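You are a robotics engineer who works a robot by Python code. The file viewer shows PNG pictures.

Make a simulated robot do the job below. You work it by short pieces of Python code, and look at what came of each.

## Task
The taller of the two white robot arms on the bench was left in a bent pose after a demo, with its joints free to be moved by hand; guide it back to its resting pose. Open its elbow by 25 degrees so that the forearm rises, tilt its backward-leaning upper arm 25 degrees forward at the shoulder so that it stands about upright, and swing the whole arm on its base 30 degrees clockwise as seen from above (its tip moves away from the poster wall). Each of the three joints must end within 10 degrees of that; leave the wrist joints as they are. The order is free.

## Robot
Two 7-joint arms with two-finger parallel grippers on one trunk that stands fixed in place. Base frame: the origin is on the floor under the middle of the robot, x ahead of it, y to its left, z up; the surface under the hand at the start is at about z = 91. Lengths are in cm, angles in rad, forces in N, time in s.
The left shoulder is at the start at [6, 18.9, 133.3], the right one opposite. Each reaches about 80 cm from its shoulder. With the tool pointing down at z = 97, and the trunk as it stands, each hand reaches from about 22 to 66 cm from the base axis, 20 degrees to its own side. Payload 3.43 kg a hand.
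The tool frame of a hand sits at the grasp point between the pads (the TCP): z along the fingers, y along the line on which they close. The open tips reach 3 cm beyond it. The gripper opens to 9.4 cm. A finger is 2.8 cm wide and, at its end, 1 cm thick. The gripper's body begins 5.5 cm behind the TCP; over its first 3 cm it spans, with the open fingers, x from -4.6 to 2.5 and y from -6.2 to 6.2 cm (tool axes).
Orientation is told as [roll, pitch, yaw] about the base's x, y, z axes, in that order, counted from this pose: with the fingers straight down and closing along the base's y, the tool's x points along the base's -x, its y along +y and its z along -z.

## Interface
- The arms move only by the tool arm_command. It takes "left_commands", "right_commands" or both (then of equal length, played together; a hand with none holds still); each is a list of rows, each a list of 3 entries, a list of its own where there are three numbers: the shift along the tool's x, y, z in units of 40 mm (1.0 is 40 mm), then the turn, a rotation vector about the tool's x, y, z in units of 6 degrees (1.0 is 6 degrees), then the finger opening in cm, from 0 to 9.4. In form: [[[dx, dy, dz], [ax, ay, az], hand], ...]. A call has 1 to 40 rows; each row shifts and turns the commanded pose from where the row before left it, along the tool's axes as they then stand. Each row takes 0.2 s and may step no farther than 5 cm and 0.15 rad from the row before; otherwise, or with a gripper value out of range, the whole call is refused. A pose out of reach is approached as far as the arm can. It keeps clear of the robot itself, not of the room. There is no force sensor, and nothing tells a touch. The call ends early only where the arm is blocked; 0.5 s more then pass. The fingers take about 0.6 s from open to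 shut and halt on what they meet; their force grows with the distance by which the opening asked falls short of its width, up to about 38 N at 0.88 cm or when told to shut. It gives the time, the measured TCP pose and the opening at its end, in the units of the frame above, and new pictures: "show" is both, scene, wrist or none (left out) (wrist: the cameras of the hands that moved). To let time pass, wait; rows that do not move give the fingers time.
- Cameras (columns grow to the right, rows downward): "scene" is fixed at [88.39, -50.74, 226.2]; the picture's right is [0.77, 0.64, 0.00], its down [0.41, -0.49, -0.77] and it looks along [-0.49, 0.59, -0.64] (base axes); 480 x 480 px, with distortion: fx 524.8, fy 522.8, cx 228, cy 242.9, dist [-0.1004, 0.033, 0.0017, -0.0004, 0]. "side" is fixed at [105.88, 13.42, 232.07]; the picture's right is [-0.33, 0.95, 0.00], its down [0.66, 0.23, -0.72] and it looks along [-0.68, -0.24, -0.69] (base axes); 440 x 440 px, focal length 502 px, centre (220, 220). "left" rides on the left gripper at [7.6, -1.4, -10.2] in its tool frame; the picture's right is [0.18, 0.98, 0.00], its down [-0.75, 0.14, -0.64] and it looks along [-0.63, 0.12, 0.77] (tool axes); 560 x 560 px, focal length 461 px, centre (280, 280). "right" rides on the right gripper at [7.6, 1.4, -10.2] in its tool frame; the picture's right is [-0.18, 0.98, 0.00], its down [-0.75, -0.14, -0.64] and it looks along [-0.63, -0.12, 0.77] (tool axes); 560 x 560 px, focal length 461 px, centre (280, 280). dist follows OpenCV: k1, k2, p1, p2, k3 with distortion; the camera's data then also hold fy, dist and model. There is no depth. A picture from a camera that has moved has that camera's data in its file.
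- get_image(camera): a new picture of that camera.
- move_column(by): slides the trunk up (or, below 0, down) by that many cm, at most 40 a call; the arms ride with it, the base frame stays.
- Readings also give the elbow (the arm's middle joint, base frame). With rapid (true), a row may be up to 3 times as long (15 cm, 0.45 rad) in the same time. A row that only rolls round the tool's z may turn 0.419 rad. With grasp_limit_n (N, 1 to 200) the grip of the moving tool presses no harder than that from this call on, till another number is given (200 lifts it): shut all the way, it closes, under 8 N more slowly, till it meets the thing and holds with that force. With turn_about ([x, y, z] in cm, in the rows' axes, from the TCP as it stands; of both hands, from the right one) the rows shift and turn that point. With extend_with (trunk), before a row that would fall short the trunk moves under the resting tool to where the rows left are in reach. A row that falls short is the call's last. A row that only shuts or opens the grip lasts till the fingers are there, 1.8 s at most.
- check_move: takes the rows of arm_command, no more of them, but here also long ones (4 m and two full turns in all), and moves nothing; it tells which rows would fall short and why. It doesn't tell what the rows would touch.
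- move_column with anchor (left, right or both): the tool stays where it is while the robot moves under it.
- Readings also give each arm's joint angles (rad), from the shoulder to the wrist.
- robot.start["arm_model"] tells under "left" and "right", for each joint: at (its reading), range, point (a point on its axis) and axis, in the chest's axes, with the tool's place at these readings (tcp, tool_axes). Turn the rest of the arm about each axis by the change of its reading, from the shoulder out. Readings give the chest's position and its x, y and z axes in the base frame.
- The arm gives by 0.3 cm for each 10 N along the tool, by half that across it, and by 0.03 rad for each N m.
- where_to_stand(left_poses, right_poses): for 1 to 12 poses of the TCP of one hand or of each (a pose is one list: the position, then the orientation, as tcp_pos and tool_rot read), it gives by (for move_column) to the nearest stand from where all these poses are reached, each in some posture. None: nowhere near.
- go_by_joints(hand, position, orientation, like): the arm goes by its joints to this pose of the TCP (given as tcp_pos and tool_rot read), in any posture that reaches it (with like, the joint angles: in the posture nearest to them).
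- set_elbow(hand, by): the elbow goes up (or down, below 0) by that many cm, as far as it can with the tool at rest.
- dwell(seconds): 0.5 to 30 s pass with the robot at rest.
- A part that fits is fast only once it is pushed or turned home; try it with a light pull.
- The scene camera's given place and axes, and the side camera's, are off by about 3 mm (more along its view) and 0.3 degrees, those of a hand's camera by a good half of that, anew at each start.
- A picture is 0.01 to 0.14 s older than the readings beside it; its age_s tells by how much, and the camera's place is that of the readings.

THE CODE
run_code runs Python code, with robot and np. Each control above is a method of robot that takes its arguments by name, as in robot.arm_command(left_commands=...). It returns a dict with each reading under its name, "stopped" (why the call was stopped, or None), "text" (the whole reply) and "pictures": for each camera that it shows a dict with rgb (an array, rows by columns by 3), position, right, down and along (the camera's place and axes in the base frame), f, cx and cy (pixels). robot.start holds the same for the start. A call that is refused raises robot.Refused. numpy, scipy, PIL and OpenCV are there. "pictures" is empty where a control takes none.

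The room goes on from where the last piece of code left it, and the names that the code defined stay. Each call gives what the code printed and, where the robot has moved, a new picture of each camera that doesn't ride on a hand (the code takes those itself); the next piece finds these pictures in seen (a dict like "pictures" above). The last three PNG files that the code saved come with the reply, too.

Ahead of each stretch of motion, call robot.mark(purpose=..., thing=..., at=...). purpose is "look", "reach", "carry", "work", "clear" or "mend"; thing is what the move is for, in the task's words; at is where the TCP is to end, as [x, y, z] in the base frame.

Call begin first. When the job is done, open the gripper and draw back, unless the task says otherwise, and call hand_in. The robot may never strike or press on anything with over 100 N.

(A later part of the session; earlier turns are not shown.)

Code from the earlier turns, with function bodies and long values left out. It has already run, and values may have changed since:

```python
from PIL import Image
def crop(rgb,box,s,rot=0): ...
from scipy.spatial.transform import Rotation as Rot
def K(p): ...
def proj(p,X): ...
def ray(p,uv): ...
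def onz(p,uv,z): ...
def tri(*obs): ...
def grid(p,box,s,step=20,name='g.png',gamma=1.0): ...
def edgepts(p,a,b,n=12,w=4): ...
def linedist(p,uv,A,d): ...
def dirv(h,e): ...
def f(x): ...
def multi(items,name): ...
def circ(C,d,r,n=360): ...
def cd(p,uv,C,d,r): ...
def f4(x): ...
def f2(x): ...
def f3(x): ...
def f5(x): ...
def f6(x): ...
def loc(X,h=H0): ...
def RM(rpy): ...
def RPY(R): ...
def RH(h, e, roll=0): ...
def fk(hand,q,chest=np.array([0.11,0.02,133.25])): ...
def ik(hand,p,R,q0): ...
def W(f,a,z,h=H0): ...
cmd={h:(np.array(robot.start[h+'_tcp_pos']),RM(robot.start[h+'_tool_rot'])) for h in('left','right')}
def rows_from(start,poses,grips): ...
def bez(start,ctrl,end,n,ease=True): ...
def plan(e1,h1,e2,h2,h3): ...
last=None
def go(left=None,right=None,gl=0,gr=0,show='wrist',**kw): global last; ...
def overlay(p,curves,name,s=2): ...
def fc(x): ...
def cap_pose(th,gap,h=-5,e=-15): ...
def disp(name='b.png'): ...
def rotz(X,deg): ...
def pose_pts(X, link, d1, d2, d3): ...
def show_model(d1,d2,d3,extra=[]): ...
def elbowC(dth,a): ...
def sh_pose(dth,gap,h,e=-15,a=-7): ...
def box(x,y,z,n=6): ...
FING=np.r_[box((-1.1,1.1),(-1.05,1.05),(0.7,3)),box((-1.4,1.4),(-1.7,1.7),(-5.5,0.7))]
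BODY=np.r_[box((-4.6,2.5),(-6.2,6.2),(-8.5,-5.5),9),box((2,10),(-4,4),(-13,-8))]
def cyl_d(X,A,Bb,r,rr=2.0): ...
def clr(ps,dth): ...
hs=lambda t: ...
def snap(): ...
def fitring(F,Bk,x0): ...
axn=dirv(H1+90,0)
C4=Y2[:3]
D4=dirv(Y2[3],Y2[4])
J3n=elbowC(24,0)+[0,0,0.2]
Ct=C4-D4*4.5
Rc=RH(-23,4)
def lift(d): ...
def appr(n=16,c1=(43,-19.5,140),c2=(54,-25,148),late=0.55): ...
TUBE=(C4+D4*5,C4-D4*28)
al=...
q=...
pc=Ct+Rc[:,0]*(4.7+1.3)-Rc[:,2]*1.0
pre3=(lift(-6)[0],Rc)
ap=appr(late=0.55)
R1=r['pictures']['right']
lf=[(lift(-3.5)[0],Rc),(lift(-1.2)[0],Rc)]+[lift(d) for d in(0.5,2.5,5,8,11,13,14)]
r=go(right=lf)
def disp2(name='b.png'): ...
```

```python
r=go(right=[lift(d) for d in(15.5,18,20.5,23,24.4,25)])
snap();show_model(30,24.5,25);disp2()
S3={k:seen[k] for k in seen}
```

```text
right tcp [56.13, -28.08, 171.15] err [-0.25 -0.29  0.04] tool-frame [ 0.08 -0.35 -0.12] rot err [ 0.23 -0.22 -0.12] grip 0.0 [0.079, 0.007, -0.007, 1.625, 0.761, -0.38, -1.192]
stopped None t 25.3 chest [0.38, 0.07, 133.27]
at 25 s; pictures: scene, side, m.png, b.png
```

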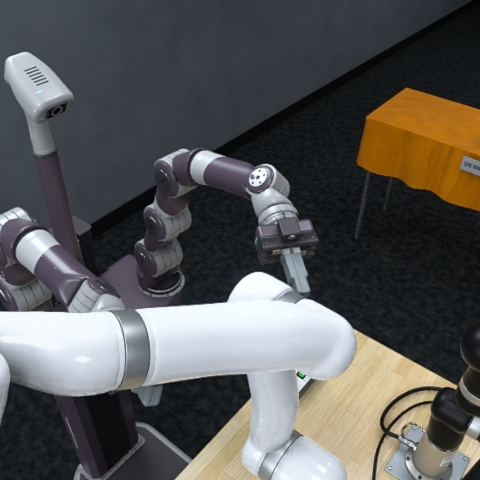

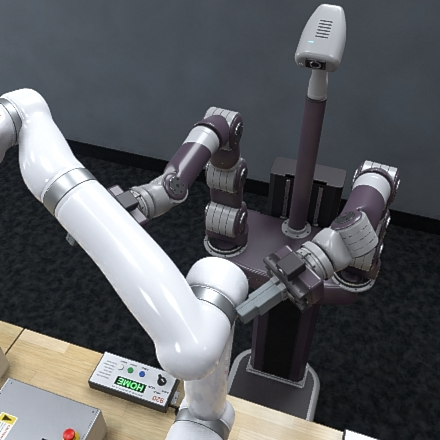

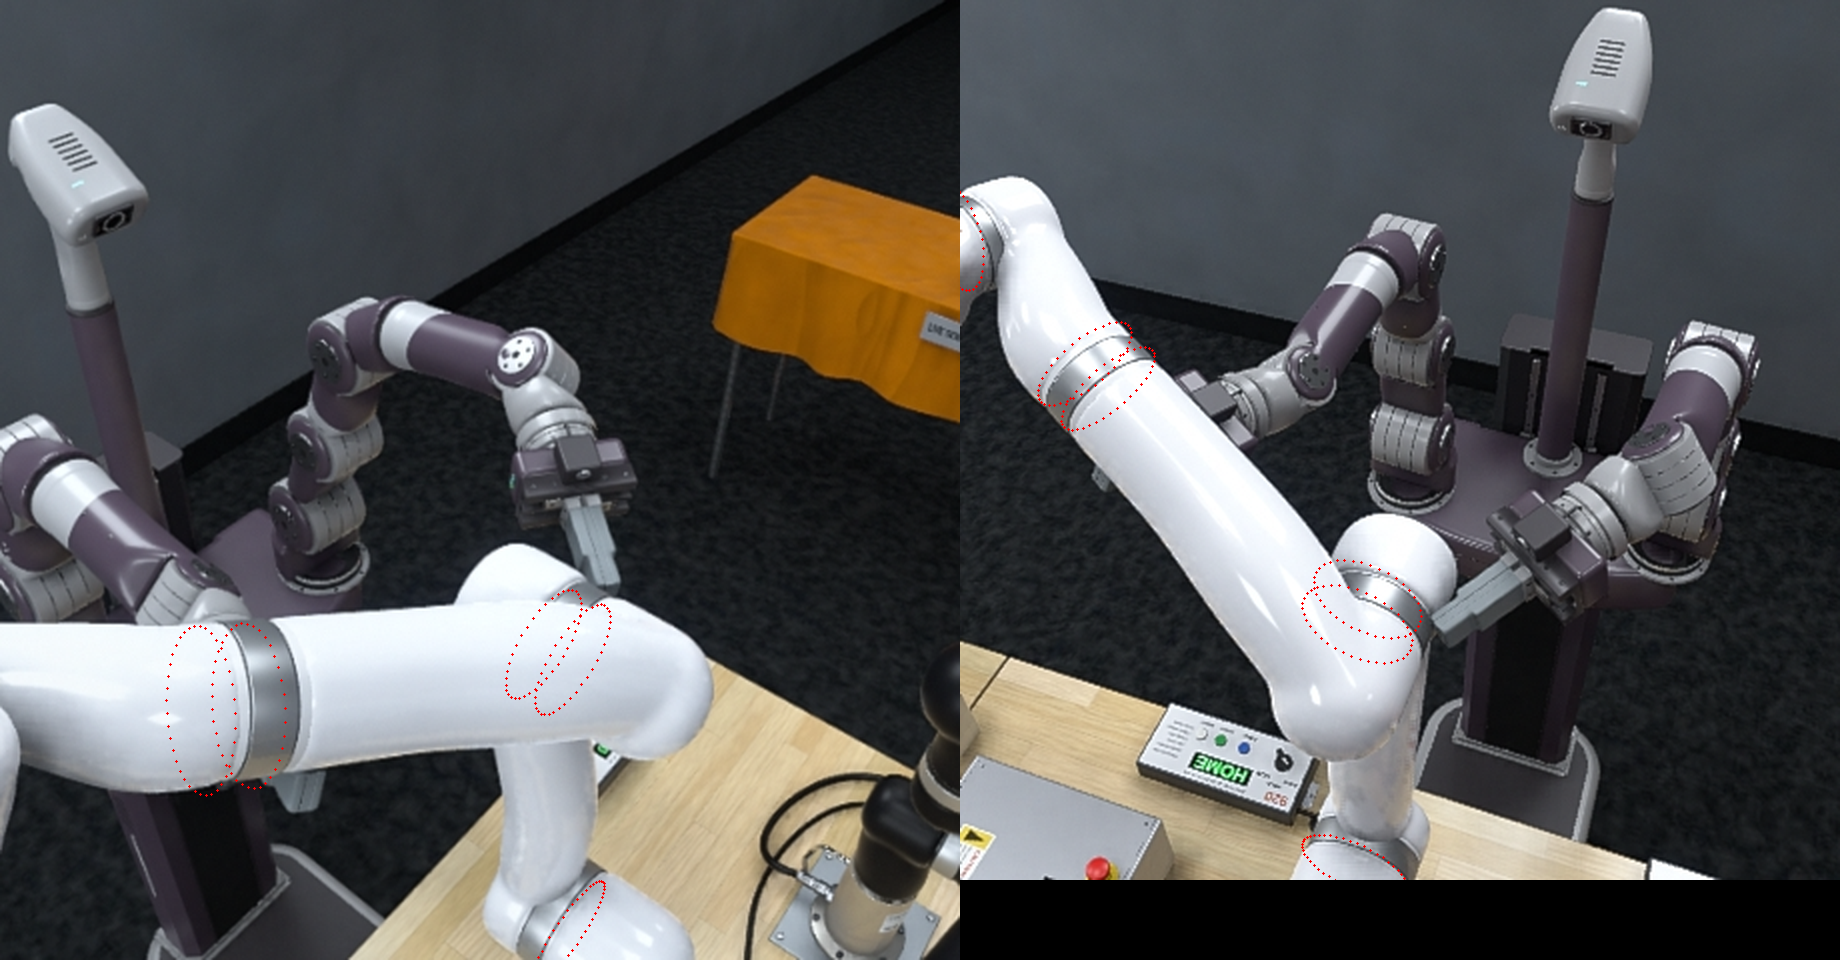

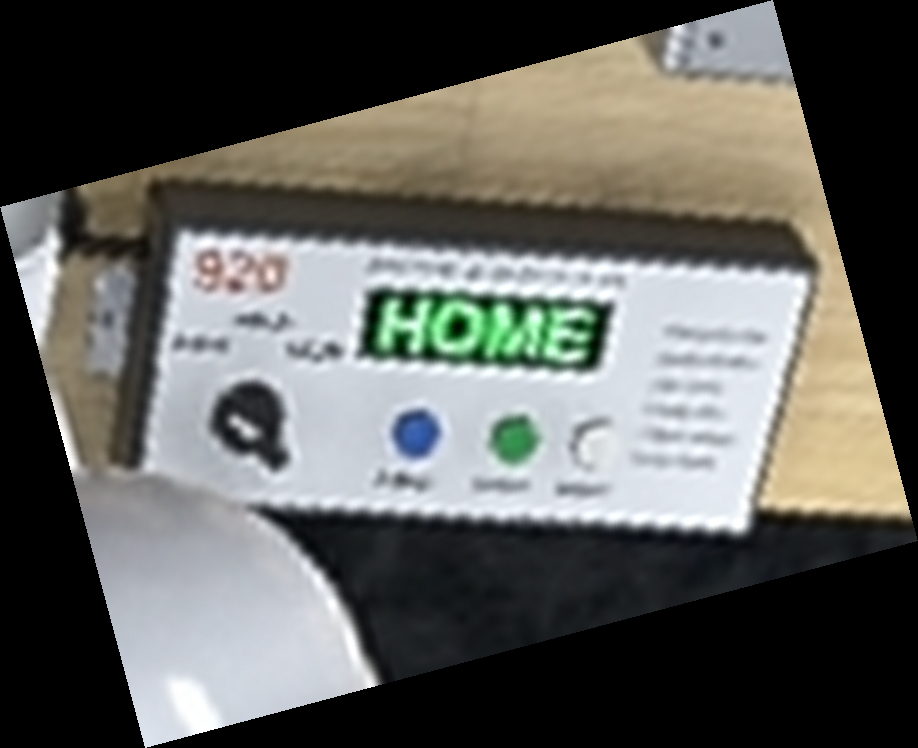

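```python
pl,Rl=cmd['left'];pr,Rr=cmd['right'];n=9
endl=(np.array([45,14,165.]),RH(-20,-20))
endr=(np.array([44,-22.5,163.]),RH(-15,0,0))
Lp=bez(cmd['left'],[pl+[-2,6,0]],endl,n);Rp=bez(cmd['right'],[pr+Rr[:,0]*6-Rr[:,2]*2],endr,n)
g=[0,0,0,0,2.5,5,7.5,9.4,9.4]
def fing(w): return np.r_[box((-1.4,1.4),(w/2,w/2+1.7),(-5.5,3)),box((-1.4,1.4),(-w/2-1.7,-w/2),(-5.5,3))]
Q=Rot.from_rotvec(-axn*np.radians(25)).as_matrix();T2=[Q@(x-J3n)+J3n for x in(C4+D4*18,C4-D4*28)]
for (p,R),(p2,R2),w in zip(Lp,Rp,g):
    print(round(cyl_d(np.r_[fing(w),BODY]@R.T+p,elbowC(24.5,-14.8),elbowC(24.5,5.7),4.85),1),round(cyl_d(np.r_[fing(w),BODY]@R2.T+p2,*T2,4.75),1))
chk=robot.check_move(left_commands=rows_from(cmd['left'],Lp,g),right_commands=rows_from(cmd['right'],Rp,g))['text'];print(chk)
if 'every row' in chk and 'short' not in chk:
    robot.mark(purpose='clear',thing="taller white arm: let go and draw both hands back",at=endr[0].tolist())
    r=go(left=Lp,right=Rp,gl=g,gr=g)
    snap();show_model(30,24.5,25);disp2()
    im=Image.new('RGB',(1120,560));im.paste(Image.fromarray(r['pictures']['left']['rgb']).rotate(180),(0,0));im.paste(Image.fromarray(r['pictures']['right']['rgb']).rotate(180),(560,0));im.save('a.png')
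```

```text
0.7 0.7
1.8 1.9
3.2 3.0
4.7 4.0
5.1 5.1
5.6 6.4
6.7 7.8
8.1 9.4
9.6 10.8
every row is in reach
left tcp [44.94, 13.84, 165.08] err [-0.06 -0.16  0.08] tool-frame [-0.07 -0.17 -0.03] rot err [ 0.16 -0.01  0.09] grip 9.42 [0.073, -0.18, -0.195, 1.803, 0.696, 0.646, -0.744]
right tcp [43.67, -22.86, 162.9] err [-0.33 -0.36 -0.1 ] tool-frame [ 0.1  -0.43 -0.23] rot err [ 0.31 -0.11  0.05] grip 9.41 [-0.082, -0.323, -0.161, 2.218, 1.14, -0.379, -1.107]
stopped None t 28.2 chest [0.04, 0.02, 133.03]
at 28 s; pictures: scene, side, m.png, b.png, a.png
```

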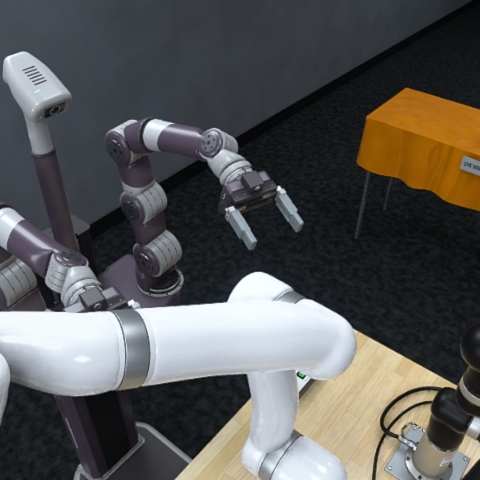

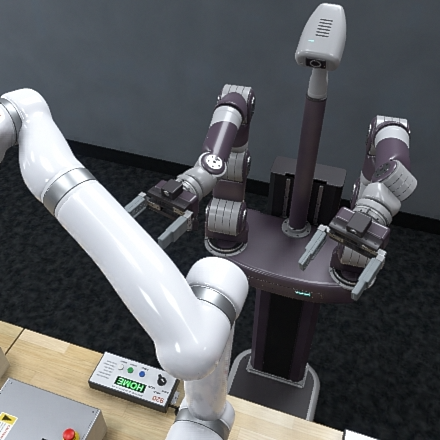

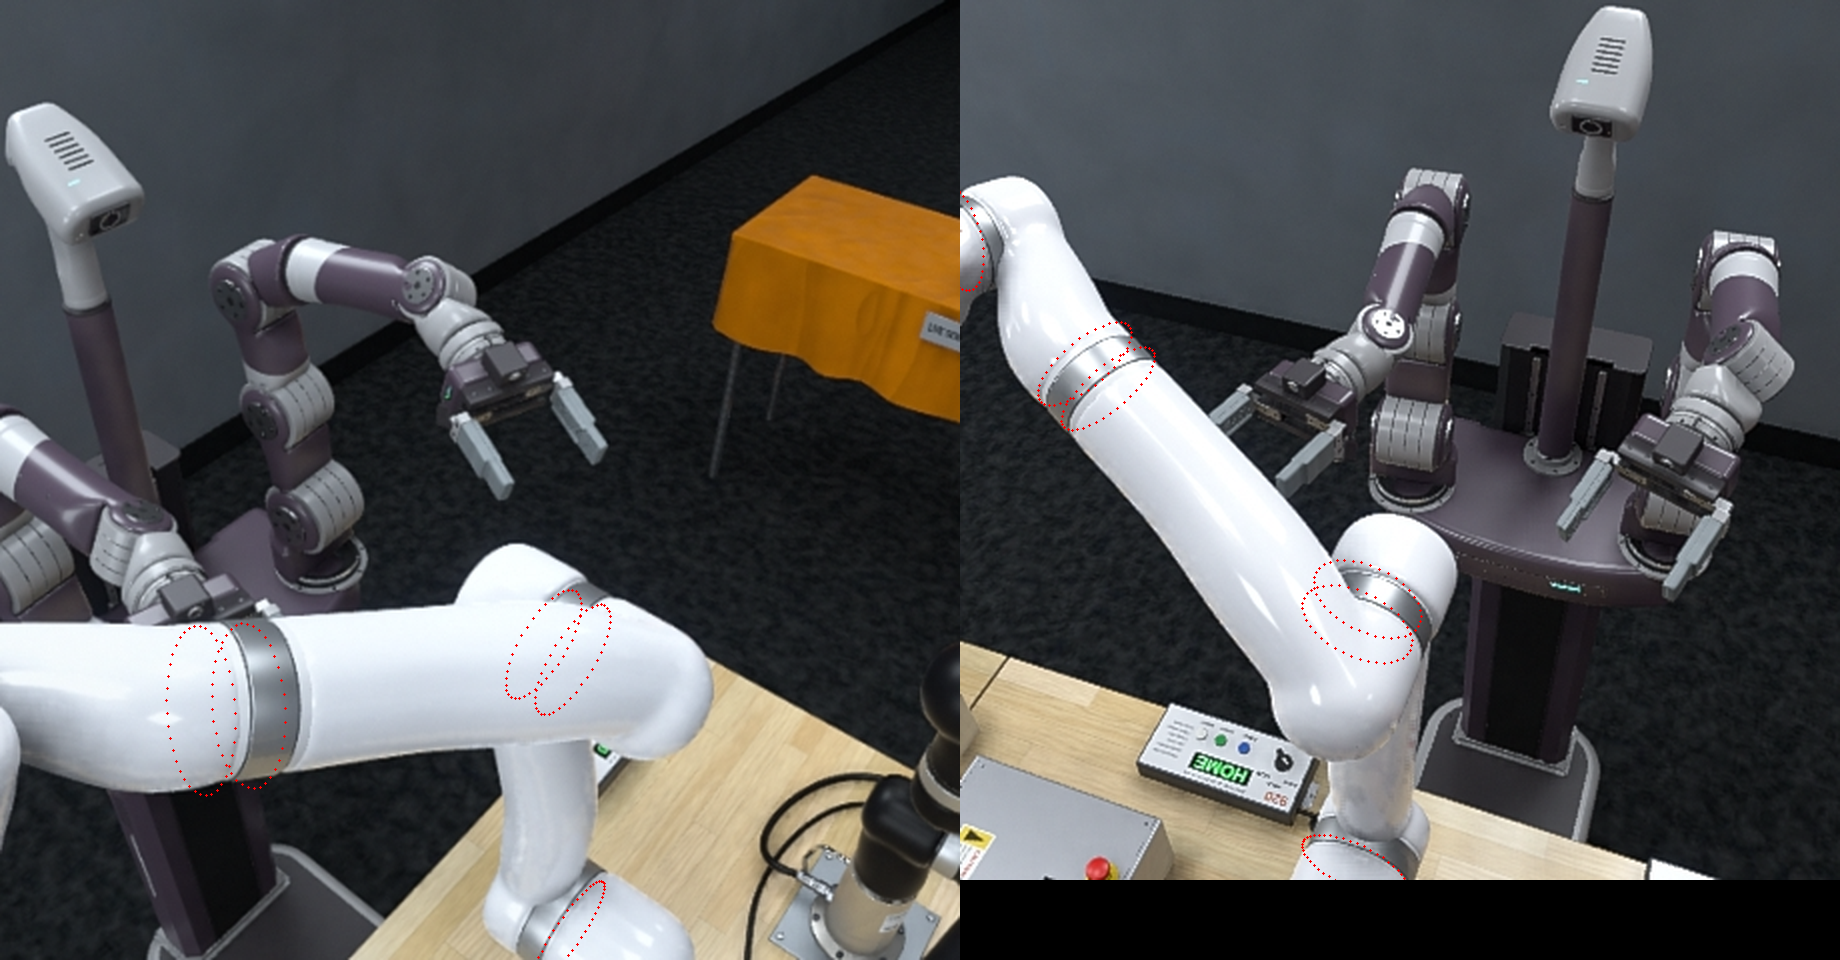

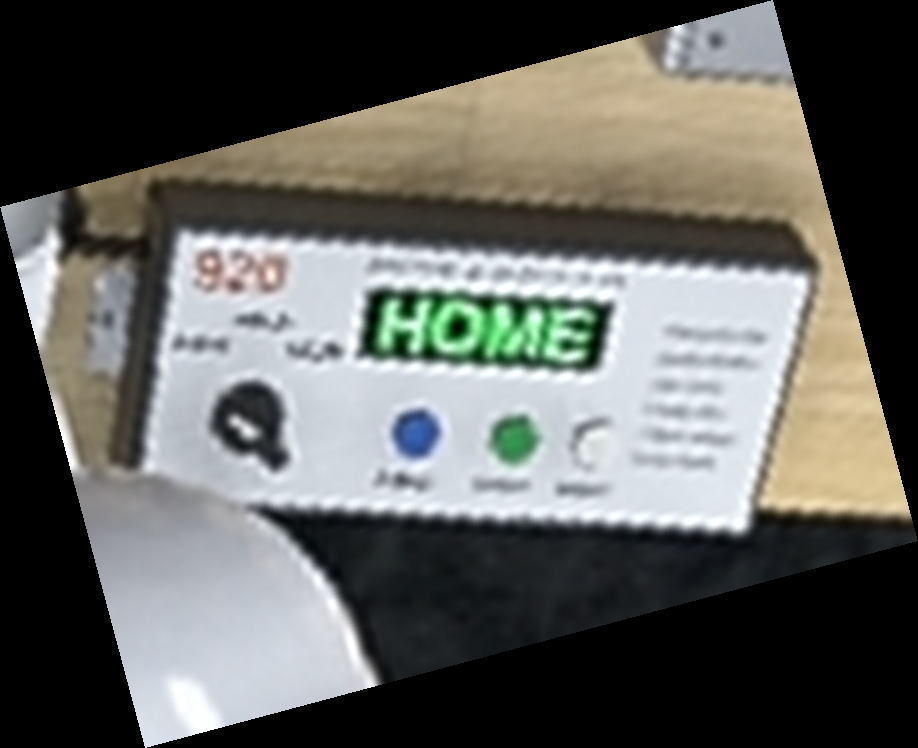

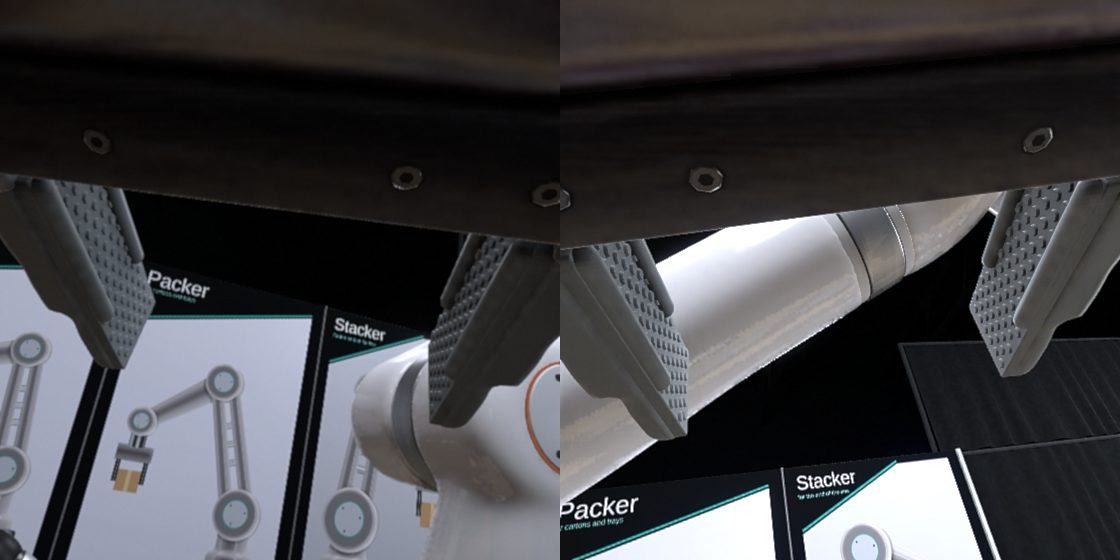

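Request:
hand_in()

```text
Handed in.
```

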